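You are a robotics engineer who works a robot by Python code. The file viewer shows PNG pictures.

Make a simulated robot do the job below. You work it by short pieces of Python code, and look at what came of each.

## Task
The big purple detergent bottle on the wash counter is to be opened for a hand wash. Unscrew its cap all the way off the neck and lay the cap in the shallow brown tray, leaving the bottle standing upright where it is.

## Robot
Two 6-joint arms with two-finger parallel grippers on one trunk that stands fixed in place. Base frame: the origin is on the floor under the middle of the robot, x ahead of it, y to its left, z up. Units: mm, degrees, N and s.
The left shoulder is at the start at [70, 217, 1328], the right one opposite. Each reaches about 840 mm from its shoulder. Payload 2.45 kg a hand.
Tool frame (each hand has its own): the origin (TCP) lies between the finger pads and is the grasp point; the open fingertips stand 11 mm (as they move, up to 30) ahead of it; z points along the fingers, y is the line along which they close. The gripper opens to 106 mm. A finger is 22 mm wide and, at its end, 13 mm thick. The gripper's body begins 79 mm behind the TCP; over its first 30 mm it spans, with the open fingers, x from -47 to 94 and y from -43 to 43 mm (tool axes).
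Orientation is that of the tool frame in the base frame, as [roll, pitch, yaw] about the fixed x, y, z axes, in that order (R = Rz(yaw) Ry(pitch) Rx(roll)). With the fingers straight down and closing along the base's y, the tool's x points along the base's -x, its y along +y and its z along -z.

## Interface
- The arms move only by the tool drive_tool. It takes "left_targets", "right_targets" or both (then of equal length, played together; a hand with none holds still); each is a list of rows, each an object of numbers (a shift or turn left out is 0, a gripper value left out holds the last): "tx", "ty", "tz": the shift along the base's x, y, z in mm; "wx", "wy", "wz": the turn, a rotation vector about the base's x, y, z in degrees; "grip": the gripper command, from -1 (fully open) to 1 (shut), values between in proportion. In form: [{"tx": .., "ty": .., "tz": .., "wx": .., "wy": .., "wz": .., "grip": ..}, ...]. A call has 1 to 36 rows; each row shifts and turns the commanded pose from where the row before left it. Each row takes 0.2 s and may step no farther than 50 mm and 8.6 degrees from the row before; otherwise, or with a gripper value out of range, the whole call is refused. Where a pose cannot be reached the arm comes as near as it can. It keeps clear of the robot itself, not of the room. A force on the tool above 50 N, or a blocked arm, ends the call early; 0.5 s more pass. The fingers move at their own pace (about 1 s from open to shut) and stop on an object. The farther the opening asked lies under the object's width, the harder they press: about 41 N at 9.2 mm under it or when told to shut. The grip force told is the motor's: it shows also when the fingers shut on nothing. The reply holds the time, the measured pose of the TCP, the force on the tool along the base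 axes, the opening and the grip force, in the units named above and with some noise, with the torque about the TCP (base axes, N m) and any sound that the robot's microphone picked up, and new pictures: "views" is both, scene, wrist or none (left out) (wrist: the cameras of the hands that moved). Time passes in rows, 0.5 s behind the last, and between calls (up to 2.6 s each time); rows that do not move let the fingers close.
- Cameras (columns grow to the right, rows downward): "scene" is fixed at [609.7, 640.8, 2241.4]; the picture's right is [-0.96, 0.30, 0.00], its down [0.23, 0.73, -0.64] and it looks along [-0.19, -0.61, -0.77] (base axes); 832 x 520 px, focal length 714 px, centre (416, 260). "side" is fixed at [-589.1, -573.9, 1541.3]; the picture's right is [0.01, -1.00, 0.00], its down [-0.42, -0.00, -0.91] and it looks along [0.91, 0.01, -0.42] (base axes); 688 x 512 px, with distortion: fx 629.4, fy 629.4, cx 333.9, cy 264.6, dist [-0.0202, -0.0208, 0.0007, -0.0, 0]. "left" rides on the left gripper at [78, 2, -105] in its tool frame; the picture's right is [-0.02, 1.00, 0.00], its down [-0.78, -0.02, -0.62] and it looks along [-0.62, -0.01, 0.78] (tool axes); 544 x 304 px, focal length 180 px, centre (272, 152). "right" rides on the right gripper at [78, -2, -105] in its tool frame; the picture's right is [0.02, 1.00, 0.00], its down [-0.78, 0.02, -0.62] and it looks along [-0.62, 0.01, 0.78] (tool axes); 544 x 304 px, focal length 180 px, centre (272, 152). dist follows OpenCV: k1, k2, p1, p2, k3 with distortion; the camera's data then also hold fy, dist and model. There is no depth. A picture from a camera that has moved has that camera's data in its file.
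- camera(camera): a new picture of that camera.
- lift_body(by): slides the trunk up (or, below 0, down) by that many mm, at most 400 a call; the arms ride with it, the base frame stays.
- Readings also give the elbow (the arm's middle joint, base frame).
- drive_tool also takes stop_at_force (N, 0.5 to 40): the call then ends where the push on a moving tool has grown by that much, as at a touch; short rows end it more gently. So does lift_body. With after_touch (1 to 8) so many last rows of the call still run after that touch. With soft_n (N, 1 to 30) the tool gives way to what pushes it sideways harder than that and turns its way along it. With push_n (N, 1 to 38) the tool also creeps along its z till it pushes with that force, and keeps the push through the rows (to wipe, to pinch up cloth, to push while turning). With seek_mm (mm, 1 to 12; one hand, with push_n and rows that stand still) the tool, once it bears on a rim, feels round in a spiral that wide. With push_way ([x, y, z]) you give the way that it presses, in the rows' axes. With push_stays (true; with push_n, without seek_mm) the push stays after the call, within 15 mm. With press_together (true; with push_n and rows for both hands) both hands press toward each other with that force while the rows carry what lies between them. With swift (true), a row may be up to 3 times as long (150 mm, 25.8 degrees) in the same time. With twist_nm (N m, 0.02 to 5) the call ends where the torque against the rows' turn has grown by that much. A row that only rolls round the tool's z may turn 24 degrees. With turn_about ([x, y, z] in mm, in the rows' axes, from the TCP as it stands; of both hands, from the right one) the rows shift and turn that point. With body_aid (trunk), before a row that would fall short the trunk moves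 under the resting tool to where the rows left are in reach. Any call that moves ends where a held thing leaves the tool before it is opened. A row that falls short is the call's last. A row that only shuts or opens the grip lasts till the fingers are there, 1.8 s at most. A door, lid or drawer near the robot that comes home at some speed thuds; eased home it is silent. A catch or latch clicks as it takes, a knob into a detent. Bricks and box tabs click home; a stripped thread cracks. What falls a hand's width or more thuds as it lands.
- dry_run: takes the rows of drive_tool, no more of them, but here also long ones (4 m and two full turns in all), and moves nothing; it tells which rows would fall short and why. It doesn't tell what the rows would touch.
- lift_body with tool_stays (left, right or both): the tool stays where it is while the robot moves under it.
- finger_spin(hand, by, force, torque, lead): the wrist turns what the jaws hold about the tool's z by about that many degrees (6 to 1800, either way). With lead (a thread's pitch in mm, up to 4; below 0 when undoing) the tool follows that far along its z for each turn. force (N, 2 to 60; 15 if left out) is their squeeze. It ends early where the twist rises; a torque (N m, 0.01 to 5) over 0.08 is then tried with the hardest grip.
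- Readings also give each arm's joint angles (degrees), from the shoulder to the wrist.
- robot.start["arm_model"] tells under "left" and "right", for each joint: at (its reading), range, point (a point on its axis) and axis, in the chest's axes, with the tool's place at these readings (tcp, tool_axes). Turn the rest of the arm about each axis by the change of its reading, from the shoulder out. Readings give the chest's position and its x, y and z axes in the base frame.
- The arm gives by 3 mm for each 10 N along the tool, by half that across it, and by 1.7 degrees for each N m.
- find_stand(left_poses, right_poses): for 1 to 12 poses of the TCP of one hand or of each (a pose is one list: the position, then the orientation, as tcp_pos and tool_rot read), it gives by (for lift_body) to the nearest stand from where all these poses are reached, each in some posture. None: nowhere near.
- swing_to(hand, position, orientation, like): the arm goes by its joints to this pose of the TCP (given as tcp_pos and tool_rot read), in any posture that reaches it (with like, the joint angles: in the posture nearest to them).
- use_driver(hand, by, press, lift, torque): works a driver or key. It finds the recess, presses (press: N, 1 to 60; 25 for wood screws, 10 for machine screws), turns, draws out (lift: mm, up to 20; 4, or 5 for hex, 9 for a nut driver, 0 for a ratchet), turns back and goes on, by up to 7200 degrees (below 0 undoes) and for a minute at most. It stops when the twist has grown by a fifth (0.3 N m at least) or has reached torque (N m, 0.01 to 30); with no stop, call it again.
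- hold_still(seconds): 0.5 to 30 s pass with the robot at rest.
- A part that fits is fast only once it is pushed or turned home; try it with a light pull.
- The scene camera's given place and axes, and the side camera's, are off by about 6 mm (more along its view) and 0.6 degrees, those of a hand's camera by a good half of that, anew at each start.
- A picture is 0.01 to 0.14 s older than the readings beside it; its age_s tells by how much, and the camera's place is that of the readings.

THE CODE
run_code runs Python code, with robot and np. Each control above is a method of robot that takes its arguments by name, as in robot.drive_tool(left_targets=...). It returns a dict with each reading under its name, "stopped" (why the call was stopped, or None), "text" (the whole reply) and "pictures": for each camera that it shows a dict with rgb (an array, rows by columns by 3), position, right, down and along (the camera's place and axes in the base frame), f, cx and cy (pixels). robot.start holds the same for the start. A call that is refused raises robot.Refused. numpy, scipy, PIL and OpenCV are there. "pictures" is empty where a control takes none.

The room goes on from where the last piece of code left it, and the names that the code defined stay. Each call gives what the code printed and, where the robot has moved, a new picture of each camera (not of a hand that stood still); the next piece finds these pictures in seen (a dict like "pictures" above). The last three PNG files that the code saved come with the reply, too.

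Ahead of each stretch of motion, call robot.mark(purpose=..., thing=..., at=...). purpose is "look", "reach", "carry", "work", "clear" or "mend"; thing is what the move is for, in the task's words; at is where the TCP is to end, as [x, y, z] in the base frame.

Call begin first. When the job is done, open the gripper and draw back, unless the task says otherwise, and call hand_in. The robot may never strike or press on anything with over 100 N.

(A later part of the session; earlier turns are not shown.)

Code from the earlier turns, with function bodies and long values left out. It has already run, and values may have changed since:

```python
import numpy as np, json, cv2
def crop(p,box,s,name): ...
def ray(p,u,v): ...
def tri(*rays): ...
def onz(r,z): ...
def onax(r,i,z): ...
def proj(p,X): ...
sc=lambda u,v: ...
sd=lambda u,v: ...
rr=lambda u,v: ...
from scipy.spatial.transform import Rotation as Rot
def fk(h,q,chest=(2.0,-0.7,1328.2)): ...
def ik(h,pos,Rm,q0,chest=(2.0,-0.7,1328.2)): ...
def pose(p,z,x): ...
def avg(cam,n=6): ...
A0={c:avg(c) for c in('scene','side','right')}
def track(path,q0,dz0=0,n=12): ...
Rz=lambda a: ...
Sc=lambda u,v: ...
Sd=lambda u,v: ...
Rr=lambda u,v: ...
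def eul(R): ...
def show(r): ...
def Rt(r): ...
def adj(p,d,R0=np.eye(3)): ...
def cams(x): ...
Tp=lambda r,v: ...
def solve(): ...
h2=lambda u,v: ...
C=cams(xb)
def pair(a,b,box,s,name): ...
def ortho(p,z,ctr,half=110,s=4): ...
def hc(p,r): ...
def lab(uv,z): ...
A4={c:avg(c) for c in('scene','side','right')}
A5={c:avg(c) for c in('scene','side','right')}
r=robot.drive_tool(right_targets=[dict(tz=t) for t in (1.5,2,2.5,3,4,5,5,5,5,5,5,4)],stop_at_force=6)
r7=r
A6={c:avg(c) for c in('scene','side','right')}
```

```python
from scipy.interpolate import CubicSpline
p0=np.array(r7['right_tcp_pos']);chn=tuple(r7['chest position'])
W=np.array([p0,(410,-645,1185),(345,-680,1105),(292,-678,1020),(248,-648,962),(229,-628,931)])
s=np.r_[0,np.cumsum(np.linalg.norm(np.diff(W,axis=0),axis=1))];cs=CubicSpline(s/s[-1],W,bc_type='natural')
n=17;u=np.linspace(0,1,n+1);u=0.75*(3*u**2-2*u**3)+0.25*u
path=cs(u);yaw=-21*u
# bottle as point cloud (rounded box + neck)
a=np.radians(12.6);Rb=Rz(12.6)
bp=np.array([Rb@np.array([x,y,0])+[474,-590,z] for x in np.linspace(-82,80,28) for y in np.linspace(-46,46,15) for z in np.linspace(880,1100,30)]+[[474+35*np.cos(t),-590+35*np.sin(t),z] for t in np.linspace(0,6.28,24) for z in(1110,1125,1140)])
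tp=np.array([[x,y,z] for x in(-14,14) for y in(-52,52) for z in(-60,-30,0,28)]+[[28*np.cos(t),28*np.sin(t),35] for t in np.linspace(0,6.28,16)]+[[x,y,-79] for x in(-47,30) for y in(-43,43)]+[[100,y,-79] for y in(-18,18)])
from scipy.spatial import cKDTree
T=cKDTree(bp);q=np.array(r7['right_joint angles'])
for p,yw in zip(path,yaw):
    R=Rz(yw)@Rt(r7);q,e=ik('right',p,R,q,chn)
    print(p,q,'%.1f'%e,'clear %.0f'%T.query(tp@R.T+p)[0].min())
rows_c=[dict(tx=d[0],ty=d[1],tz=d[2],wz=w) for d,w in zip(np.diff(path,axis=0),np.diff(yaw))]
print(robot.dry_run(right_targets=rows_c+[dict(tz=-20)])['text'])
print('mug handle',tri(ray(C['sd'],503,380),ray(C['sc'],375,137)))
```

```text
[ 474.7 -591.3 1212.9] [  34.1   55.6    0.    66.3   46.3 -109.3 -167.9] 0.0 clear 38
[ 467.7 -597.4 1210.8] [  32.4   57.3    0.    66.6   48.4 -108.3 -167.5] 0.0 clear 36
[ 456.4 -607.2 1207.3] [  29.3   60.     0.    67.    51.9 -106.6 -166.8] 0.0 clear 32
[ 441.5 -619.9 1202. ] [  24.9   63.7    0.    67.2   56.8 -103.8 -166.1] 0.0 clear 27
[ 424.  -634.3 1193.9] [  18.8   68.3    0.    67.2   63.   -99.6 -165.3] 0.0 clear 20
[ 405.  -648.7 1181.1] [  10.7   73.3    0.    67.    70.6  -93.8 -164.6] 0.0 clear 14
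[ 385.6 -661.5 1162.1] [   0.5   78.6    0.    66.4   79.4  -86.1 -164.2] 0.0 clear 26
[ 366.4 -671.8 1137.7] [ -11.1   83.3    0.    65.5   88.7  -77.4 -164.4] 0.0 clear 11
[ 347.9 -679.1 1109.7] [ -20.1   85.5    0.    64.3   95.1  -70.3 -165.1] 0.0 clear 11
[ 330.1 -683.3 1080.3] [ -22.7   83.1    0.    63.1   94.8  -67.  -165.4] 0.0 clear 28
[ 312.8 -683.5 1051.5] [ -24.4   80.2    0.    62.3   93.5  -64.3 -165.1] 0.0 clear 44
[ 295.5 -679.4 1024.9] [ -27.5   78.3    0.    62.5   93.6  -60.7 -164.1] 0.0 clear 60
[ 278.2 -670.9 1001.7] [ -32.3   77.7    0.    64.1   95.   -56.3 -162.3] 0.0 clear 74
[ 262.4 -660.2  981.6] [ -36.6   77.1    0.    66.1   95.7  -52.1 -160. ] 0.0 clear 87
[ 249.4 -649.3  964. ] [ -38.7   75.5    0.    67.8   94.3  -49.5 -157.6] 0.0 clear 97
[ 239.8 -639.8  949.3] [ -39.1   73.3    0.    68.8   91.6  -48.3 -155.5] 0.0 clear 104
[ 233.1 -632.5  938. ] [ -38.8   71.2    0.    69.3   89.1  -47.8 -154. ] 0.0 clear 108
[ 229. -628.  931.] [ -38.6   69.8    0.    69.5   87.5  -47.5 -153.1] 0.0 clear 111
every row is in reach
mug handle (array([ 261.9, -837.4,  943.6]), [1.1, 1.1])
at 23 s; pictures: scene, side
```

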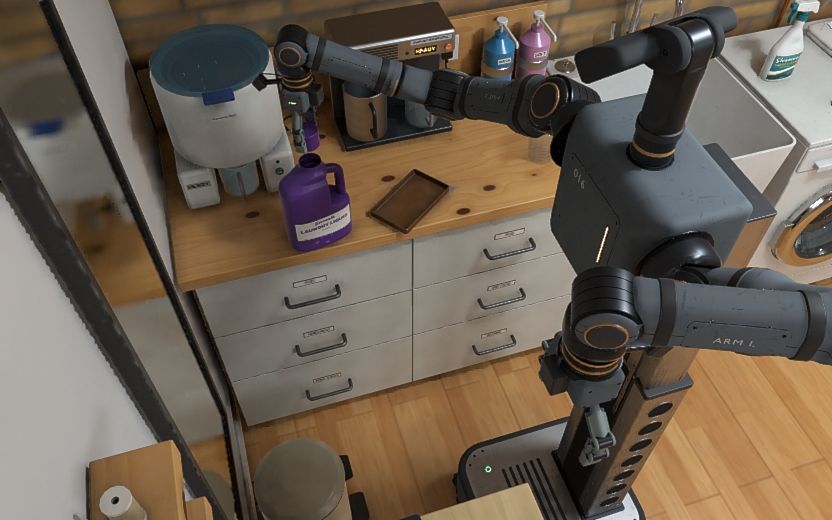

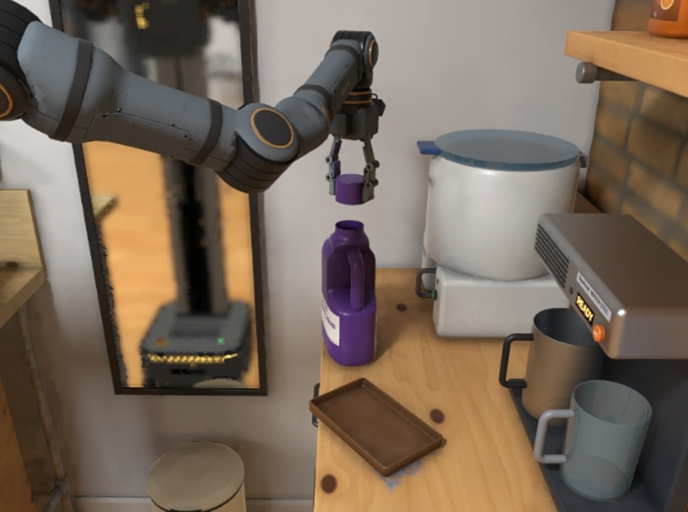

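```python
W=np.array([p0,(398,-638,1195),(325,-668,1115),(277,-665,1028),(243,-642,965),(229,-628,931)])
s=np.r_[0,np.cumsum(np.linalg.norm(np.diff(W,axis=0),axis=1))];cs=CubicSpline(s/s[-1],W,bc_type='natural')
path=cs(u);tilt=13*np.sin(np.pi*u)**1.3
Rs=[Rot.from_euler('y',t,degrees=True).as_matrix()@Rz(y)@Rt(r7) for t,y in zip(np.nan_to_num(tilt),yaw)]
q=np.array(r7['right_joint angles'])
for p,R in zip(path,Rs):
    q,e=ik('right',p,R,q,chn)
    print(p,q,'%.1f'%e,'clear %.0f'%T.query(tp@R.T+p)[0].min(),'cam',R@[100,0,-90]+p)
rows_c=[]
for i in range(n):
    d=path[i+1]-path[i];w=np.degrees(Rot.from_matrix(Rs[i+1]@Rs[i].T).as_rotvec())
    rows_c.append(dict(zip(('tx','ty','tz','wx','wy','wz'),map(float,np.r_[d,w]))))
print(robot.dry_run(right_targets=rows_c+[dict(tz=-20)])['text'])
```

```text
[ 474.7 -591.3 1212.9] [  34.1   55.6    0.    66.3   46.3 -109.3 -167.9] 0.0 clear 38 cam [ 559.2 -645.3 1302.6]
[ 466.6 -596.4 1212.1] [  32.5   57.2    0.    66.8   48.2 -109.  -167.4] 0.0 clear 37 cam [ 551.3 -651.2 1301.2]
[ 453.6 -604.7 1210.7] [  30.2   59.5    0.    67.1   50.6 -108.6 -166.9] 0.0 clear 36 cam [ 539.1 -660.5 1298.3]
[ 436.5 -615.4 1208.1] [  27.4   62.2    0.    67.    53.3 -108.3 -166.5] 0.0 clear 32 cam [ 523.4 -672.7 1293.3]
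[ 416.3 -627.6 1202.9] [  24.    65.     0.    66.5   56.1 -107.7 -166.2] 0.0 clear 28 cam [ 505.2 -686.6 1284.9]
[ 394.5 -639.9 1193. ] [  19.8   67.6    0.    65.6   58.9 -106.5 -166. ] 0.0 clear 22 cam [ 485.3 -700.9 1271.3]
[ 372.5 -651.  1176.2] [  14.6   69.8    0.    64.6   61.7 -104.2 -165.6] 0.0 clear 35 cam [ 464.8 -714.  1251. ]
[ 351.3 -660.  1153. ] [   8.6   71.4    0.    63.6   64.6 -100.7 -164.9] 0.0 clear 19 cam [ 444.2 -725.2 1225.1]
[ 331.5 -666.4 1125.3] [   2.3   72.5    0.    62.7   67.7  -96.  -163.8] 0.0 clear 29 cam [ 423.9 -733.9 1196.2]
[ 313.7 -670.  1095.8] [  -4.3   73.2    0.    62.3   71.2  -90.2 -162.5] 0.0 clear 38 cam [ 404.  -739.6 1167.1]
[ 297.6 -670.3 1066.3] [ -11.6   74.     0.    62.7   75.7  -83.2 -160.8] 0.0 clear 48 cam [ 384.6 -742.1 1139.7]
[ 282.6 -667.2 1038.2] [ -19.9   75.4    0.    64.    81.3  -74.9 -158.9] 0.0 clear 57 cam [ 365.1 -740.8 1114.7]
[ 268.3 -660.6 1012.5] [ -28.9   77.2    0.    66.1   87.5  -65.7 -157. ] 0.0 clear 72 cam [ 345.6 -736.  1092.6]
[ 255.4 -652.2  989.5] [ -36.3   78.3    0.    68.2   92.1  -57.3 -155.6] 0.0 clear 86 cam [ 327.5 -729.2 1072.9]
[ 245.  -643.8  969.2] [ -39.8   77.1    0.    69.5   93.2  -51.7 -154.6] 0.0 clear 97 cam [ 312.2 -722.1 1055.4]
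[ 237.4 -636.6  952.1] [ -40.2   74.4    0.    69.9   91.5  -49.  -153.8] 0.0 clear 103 cam [ 300.8 -716.1 1040.2]
[ 232.1 -631.3  939.1] [ -39.4   71.7    0.    69.8   89.2  -47.8 -153.3] 0.0 clear 108 cam [ 293.  -711.6 1028.3]
[ 229. -628.  931.] [ -38.6   69.8    0.    69.5   87.5  -47.5 -153.1] 0.0 clear 111 cam [ 288.5 -708.7 1020.7]
every row is in reach
at 23 s; pictures: scene, side
```

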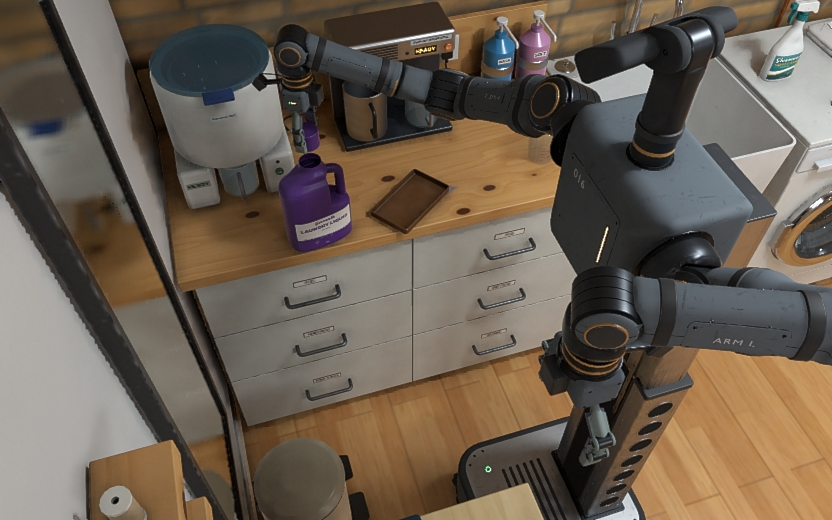

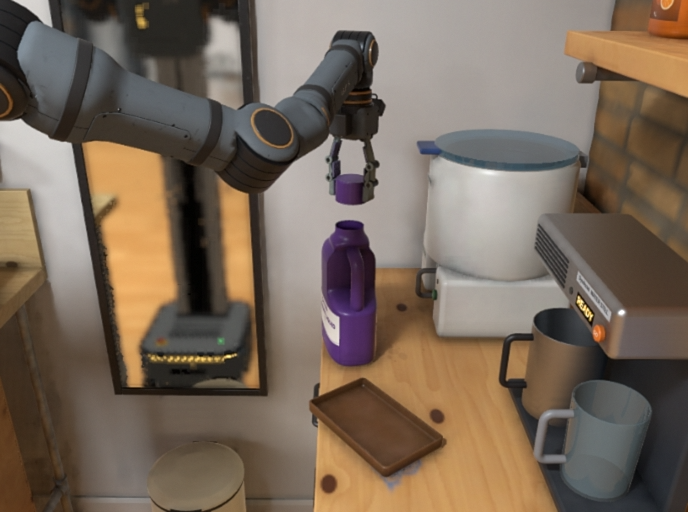

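```python
robot.mark(purpose='carry',thing='cap, to the shallow brown tray',at=[229,-628,916])
r=robot.drive_tool(right_targets=rows_c);show(r)
if r['stopped'] is None and np.linalg.norm(np.array(r['right_tcp_pos'])-path[-1])<8:
    r=robot.drive_tool(right_targets=[dict(tz=-t) for t in (4,4,3,2,2,2,2,2,2)],stop_at_force=2.5);show(r)
r8=r
A7={c:avg(c,3) for c in('scene','side','right')}
crop(A7['right'],(120,0,430,250),4,'a.png')
crop(A7['side'],(280,280,480,490),5,'b.png')
```

```text
clock: 27.2
right_tcp_pos: [228.3, -627.0, 931.4]
right_tool_rot: [180.0, 0.0, -53.6]
right_contact_force: [-0.1, 0.2, 0.3]
right_ft_torque: [0.01, 0.0, 0.0]
right_gripper_width: 57.1
right_finger_force: 38.0
right_joint angles: [-39.5, 70.5, 0.0, 70.3, 87.7, -46.7, -152.2]
right_elbow: [32.0, -497.6, 1369.2]
right joints allow a turn about the tool's z of: [320.0, -20.0]
trunk travel left (down, up): [-939.0, 1.0]
chest position: [2.7, -0.8, 1465.6]
chest axes: [[1.0, 0.0, -0.001], [0.0, 1.0, 0.0009], [0.001, -0.0009, 1.0]]
clock: 28.9
right_tcp_pos: [226.9, -628.5, 916.7]
right_tool_rot: [179.9, 0.1, -53.6]
right_contact_force: [-0.1, -0.3, 0.2]
right_ft_torque: [0.0, 0.04, -0.03]
right_gripper_width: 57.1
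right_finger_force: 38.2
right_joint angles: [-33.8, 65.5, 0.0, 67.0, 82.2, -49.7, -154.0]
right_elbow: [27.3, -485.6, 1349.5]
right joints allow a turn about the tool's z of: [320.0, -10.0]
trunk travel left (down, up): [-939.0, 1.0]
chest position: [2.7, -0.8, 1465.6]
chest axes: [[1.0, 0.0, -0.001], [0.0, 1.0, 0.0009], [0.001, -0.0009, 1.0]]
stopped in row 6 (right hand): the force on the tool changed by as much as was asked; the commanded pose now lies on the row's line, as far along as the tool got
at 29 s; pictures: scene, right, side, a.png, b.png
```

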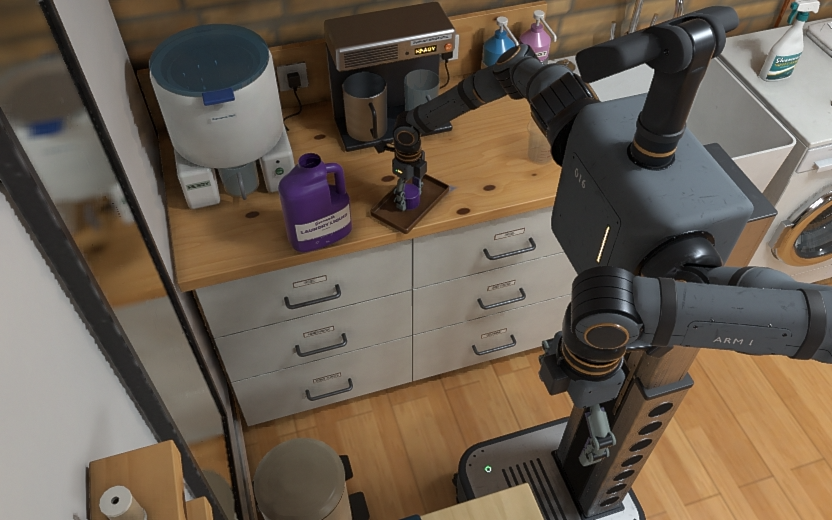

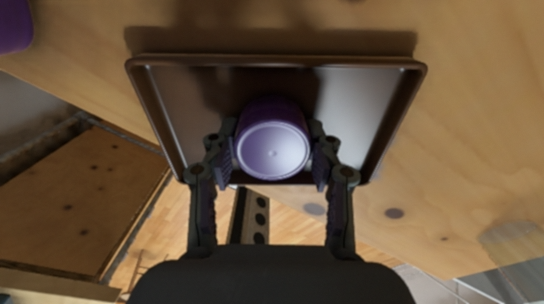

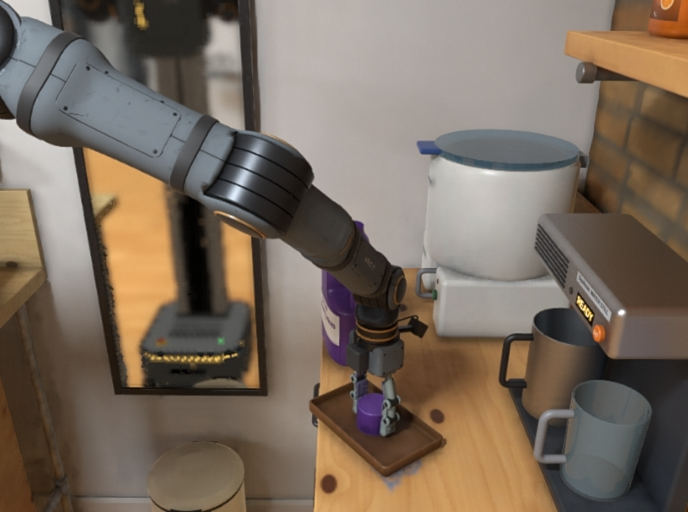

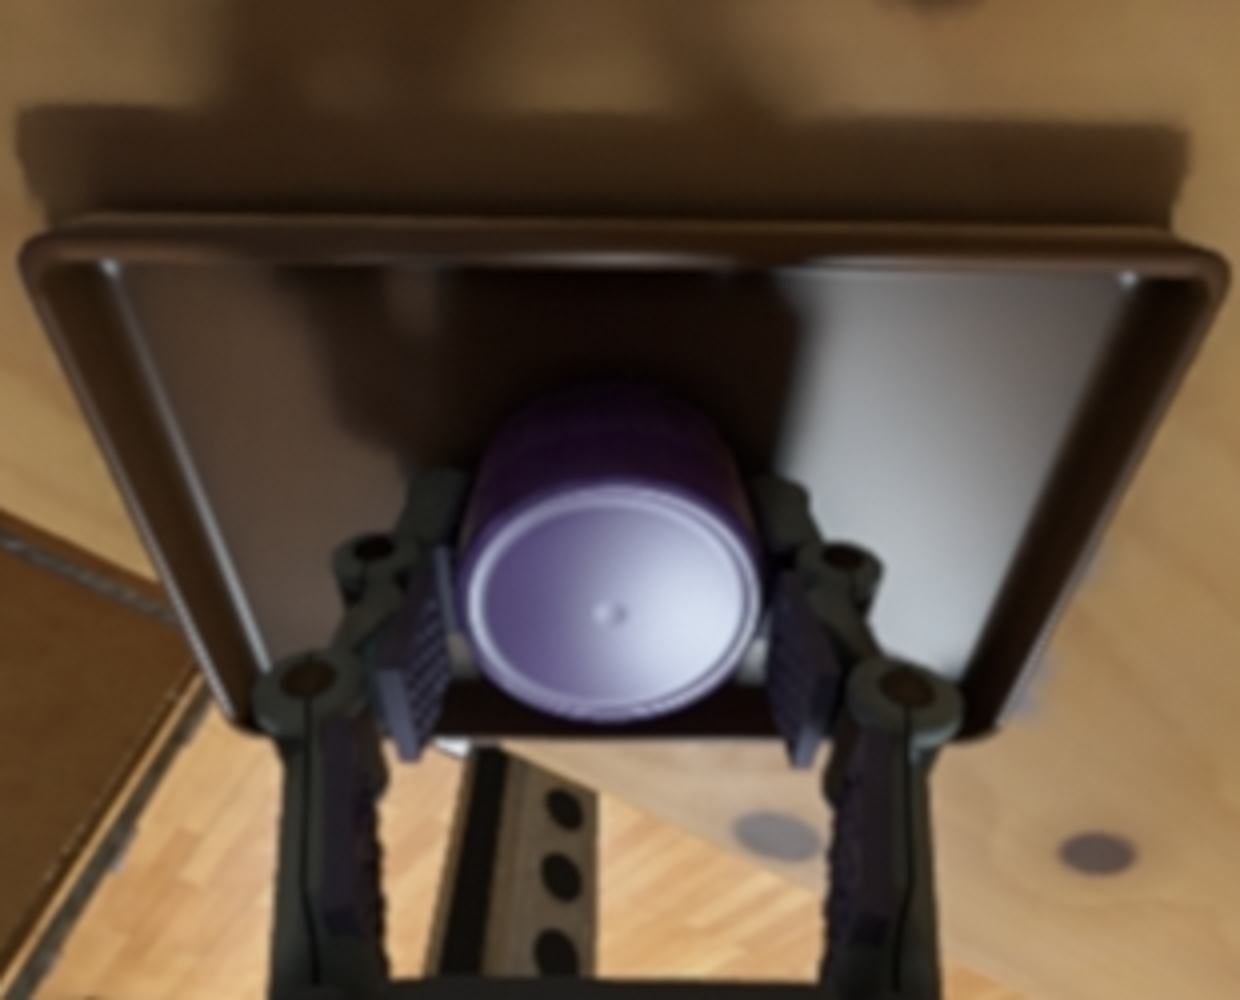

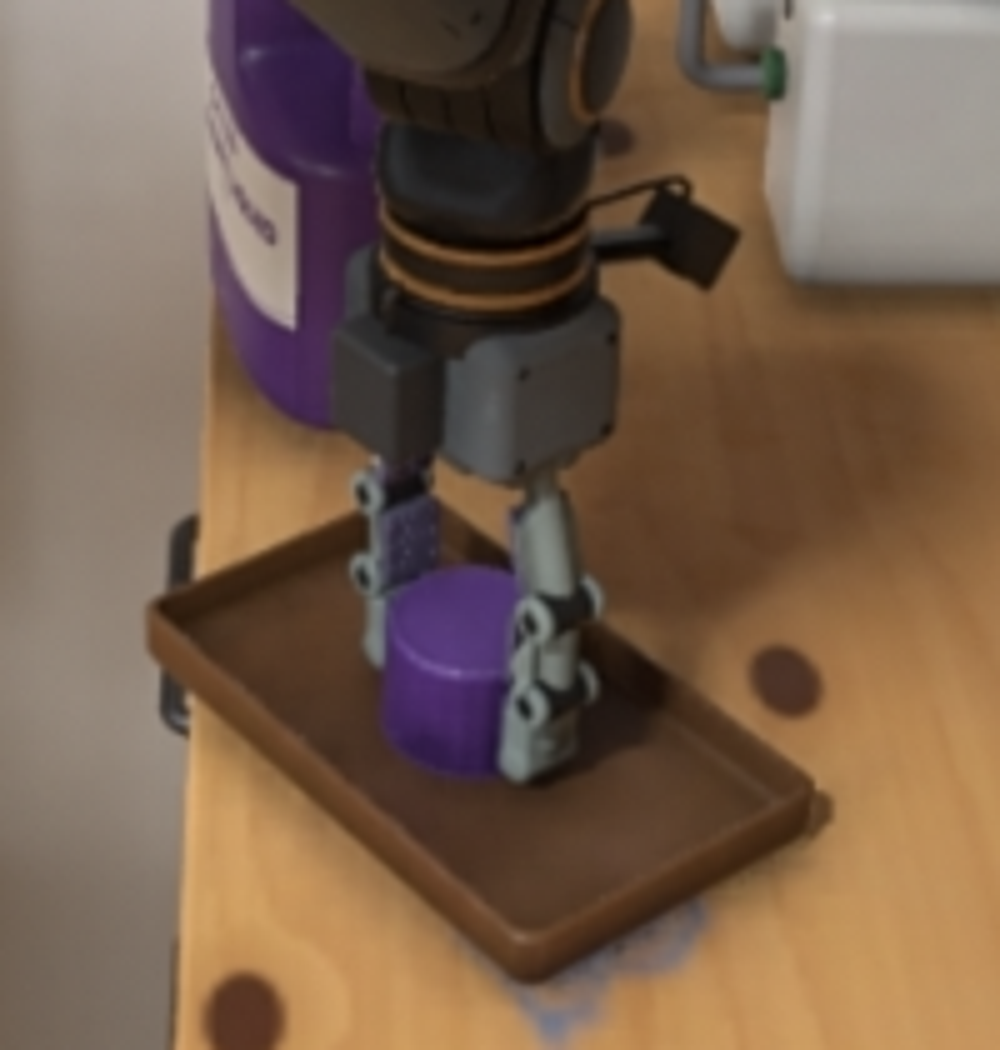

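```python
p0=np.array(r8['right_tcp_pos']);n=9;u=np.linspace(0,1,n+1);u=0.7*(3*u**2-2*u**3)+0.3*u
path=p0+np.c_[28*u**2,-28*u**2,135*u];tilt=25*u**1.3
Rs=[Rot.from_euler('y',t,degrees=True).as_matrix()@Rt(r8) for t in tilt]
tpo=np.array([[x,y,z] for x in(-14,14) for y in(-75,75) for z in(-60,-30,0,15)]+[[x,y,-79] for x in(-47,30) for y in(-43,43)]+[[100,y,-79] for y in(-18,18)])
q=np.array(r8['right_joint angles']);ok=True
for p,R in zip(path,Rs):
    q,e=ik('right',p,R,q,chn);cl=T.query(tpo@R.T+p)[0].min()
    print(p,q,'%.1f'%e,'clear %.0f'%cl);ok&=e<.5 and q[1]<84 and cl>30
rows=[dict(grip=-1)]
for i in range(n):
    d=path[i+1]-path[i];w=np.degrees(Rot.from_matrix(Rs[i+1]@Rs[i].T).as_rotvec())
    rows.append(dict(zip(('tx','ty','tz','wx','wy','wz'),map(float,np.r_[d,w]))))
t=robot.dry_run(right_targets=rows)['text'];print(t,ok)
if ok and 'every row' in t:
    robot.mark(purpose='clear',thing='cap in the shallow brown tray',at=[float(a) for a in path[-1]])
    r=robot.drive_tool(right_targets=rows);show(r)
    A8={c:avg(c,3) for c in('scene','side')}
    pair(A0['scene'],A8['scene'],(265,115,465,260),4,'a.png')
    pair(A0['side'],A8['side'],(290,190,470,490),4,'b.png')
```

```text
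[ 226.9 -628.5  916.7] [ -33.7   65.1    0.    66.5   82.4  -49.8 -154.8] 0.0 clear 93
[ 227.  -628.6  924.4] [ -35.7   67.3    0.    68.    84.1  -49.6 -153.5] 0.0 clear 92
[ 227.6 -629.2  937.6] [ -38.4   70.9    0.    69.9   86.5  -50.  -151.5] 0.0 clear 90
[ 229.1 -630.7  954.7] [ -41.    75.4    0.    71.6   89.4  -51.6 -149.4] 0.0 clear 87
[ 232.  -633.6  974.1] [ -42.    79.4    0.    72.3   91.6  -55.  -147.8] 0.0 clear 82
[ 236.1 -637.7  994.3] [ -38.7   80.3    0.    71.8   89.8  -62.1 -146.9] 0.0 clear 75
[ 241.4 -643.  1013.7] [ -30.3   77.4    0.    69.9   83.   -72.7 -147. ] 0.0 clear 69
[ 246.9 -648.5 1030.8] [ -20.5   73.2    0.    67.1   74.6  -83.4 -148.5] 0.0 clear 62
[ 251.8 -653.4 1044. ] [ -12.3   69.7    0.    64.1   67.   -91.4 -150.6] 0.0 clear 57
[ 254.9 -656.5 1051.7] [  -7.3   67.5    0.    61.9   62.1  -95.8 -152.3] 0.0 clear 54
every row is in reach True
clock: 32.2
right_tcp_pos: [256.5, -656.7, 1053.2]
right_tool_rot: [159.4, 14.7, -56.3]
right_contact_force: [0.3, 0.2, 0.3]
right_ft_torque: [0.02, -0.02, 0.01]
right_gripper_width: 105.9
right_finger_force: 0.1
right_joint angles: [-7.3, 67.9, 0.0, 62.3, 62.6, -96.0, -152.0]
right_elbow: [83.9, -490.8, 1350.9]
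right joints allow a turn about the tool's z of: [320.0, -20.0]
trunk travel left (down, up): [-939.0, 1.0]
chest position: [3.1, -0.9, 1465.6]
chest axes: [[1.0, 0.0, -0.0013], [0.0, 1.0, 0.0009], [0.0013, -0.0009, 1.0]]
at 32 s; pictures: scene, right, side, a.png, b.png
```

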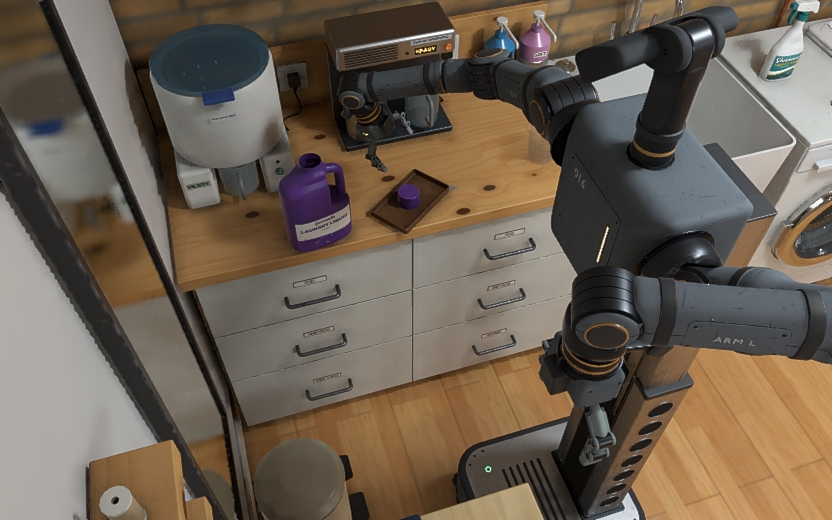

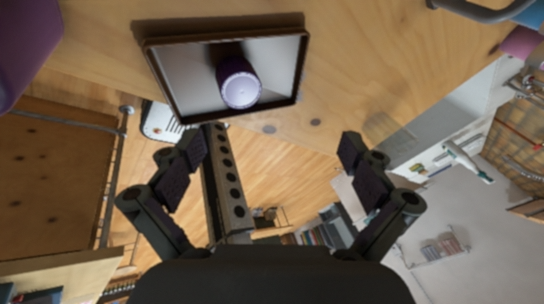

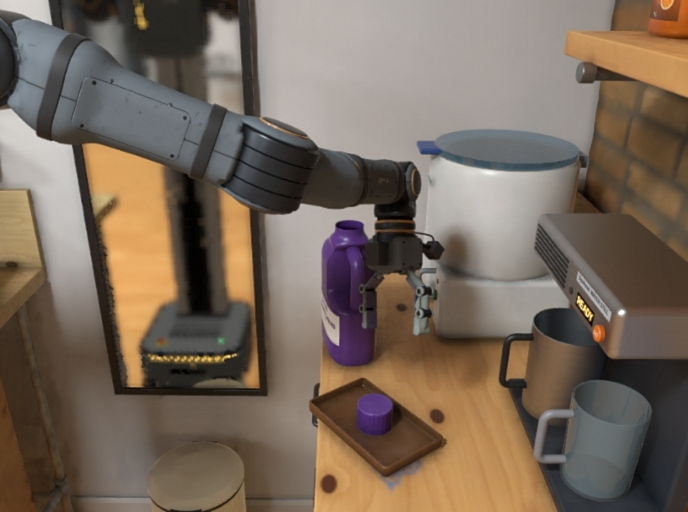

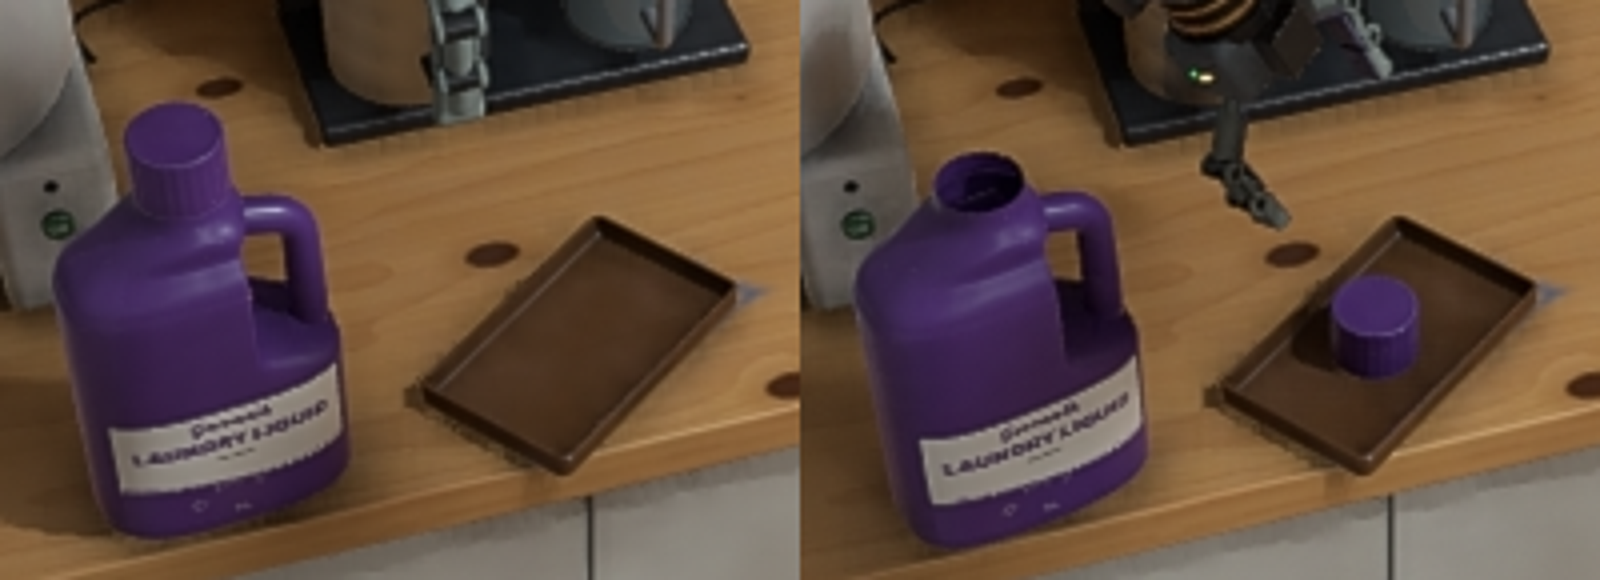

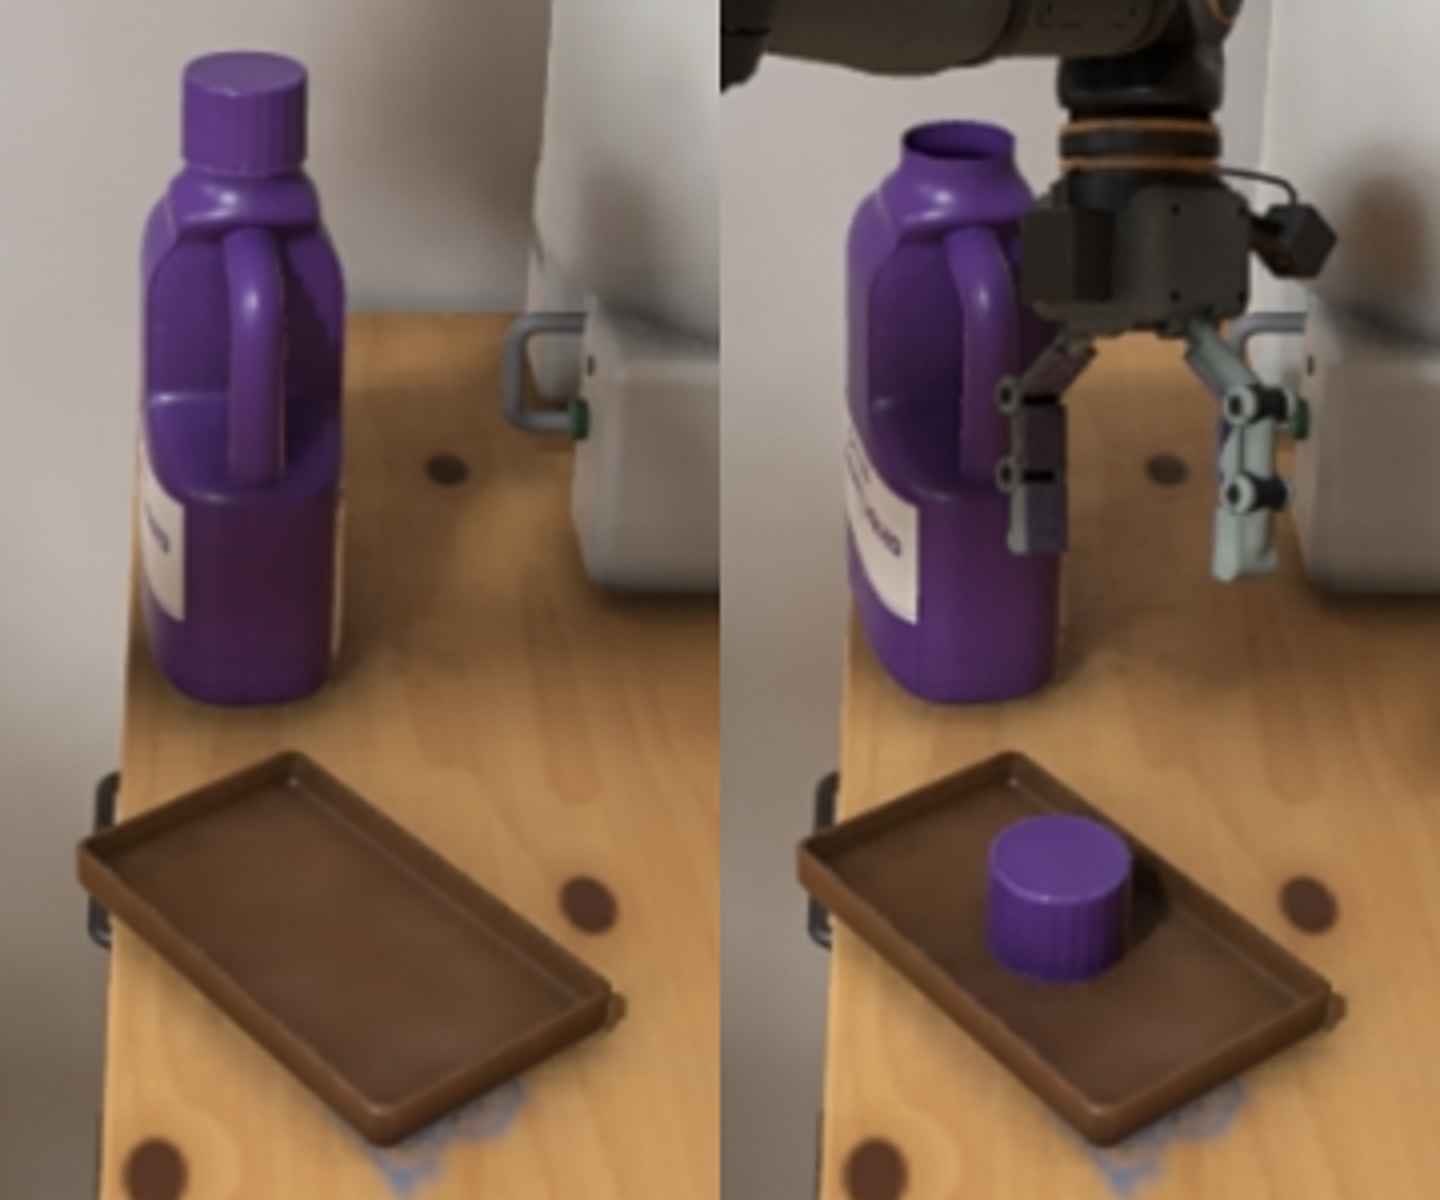

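Request:
hand_in()

```text
Handed in.
```

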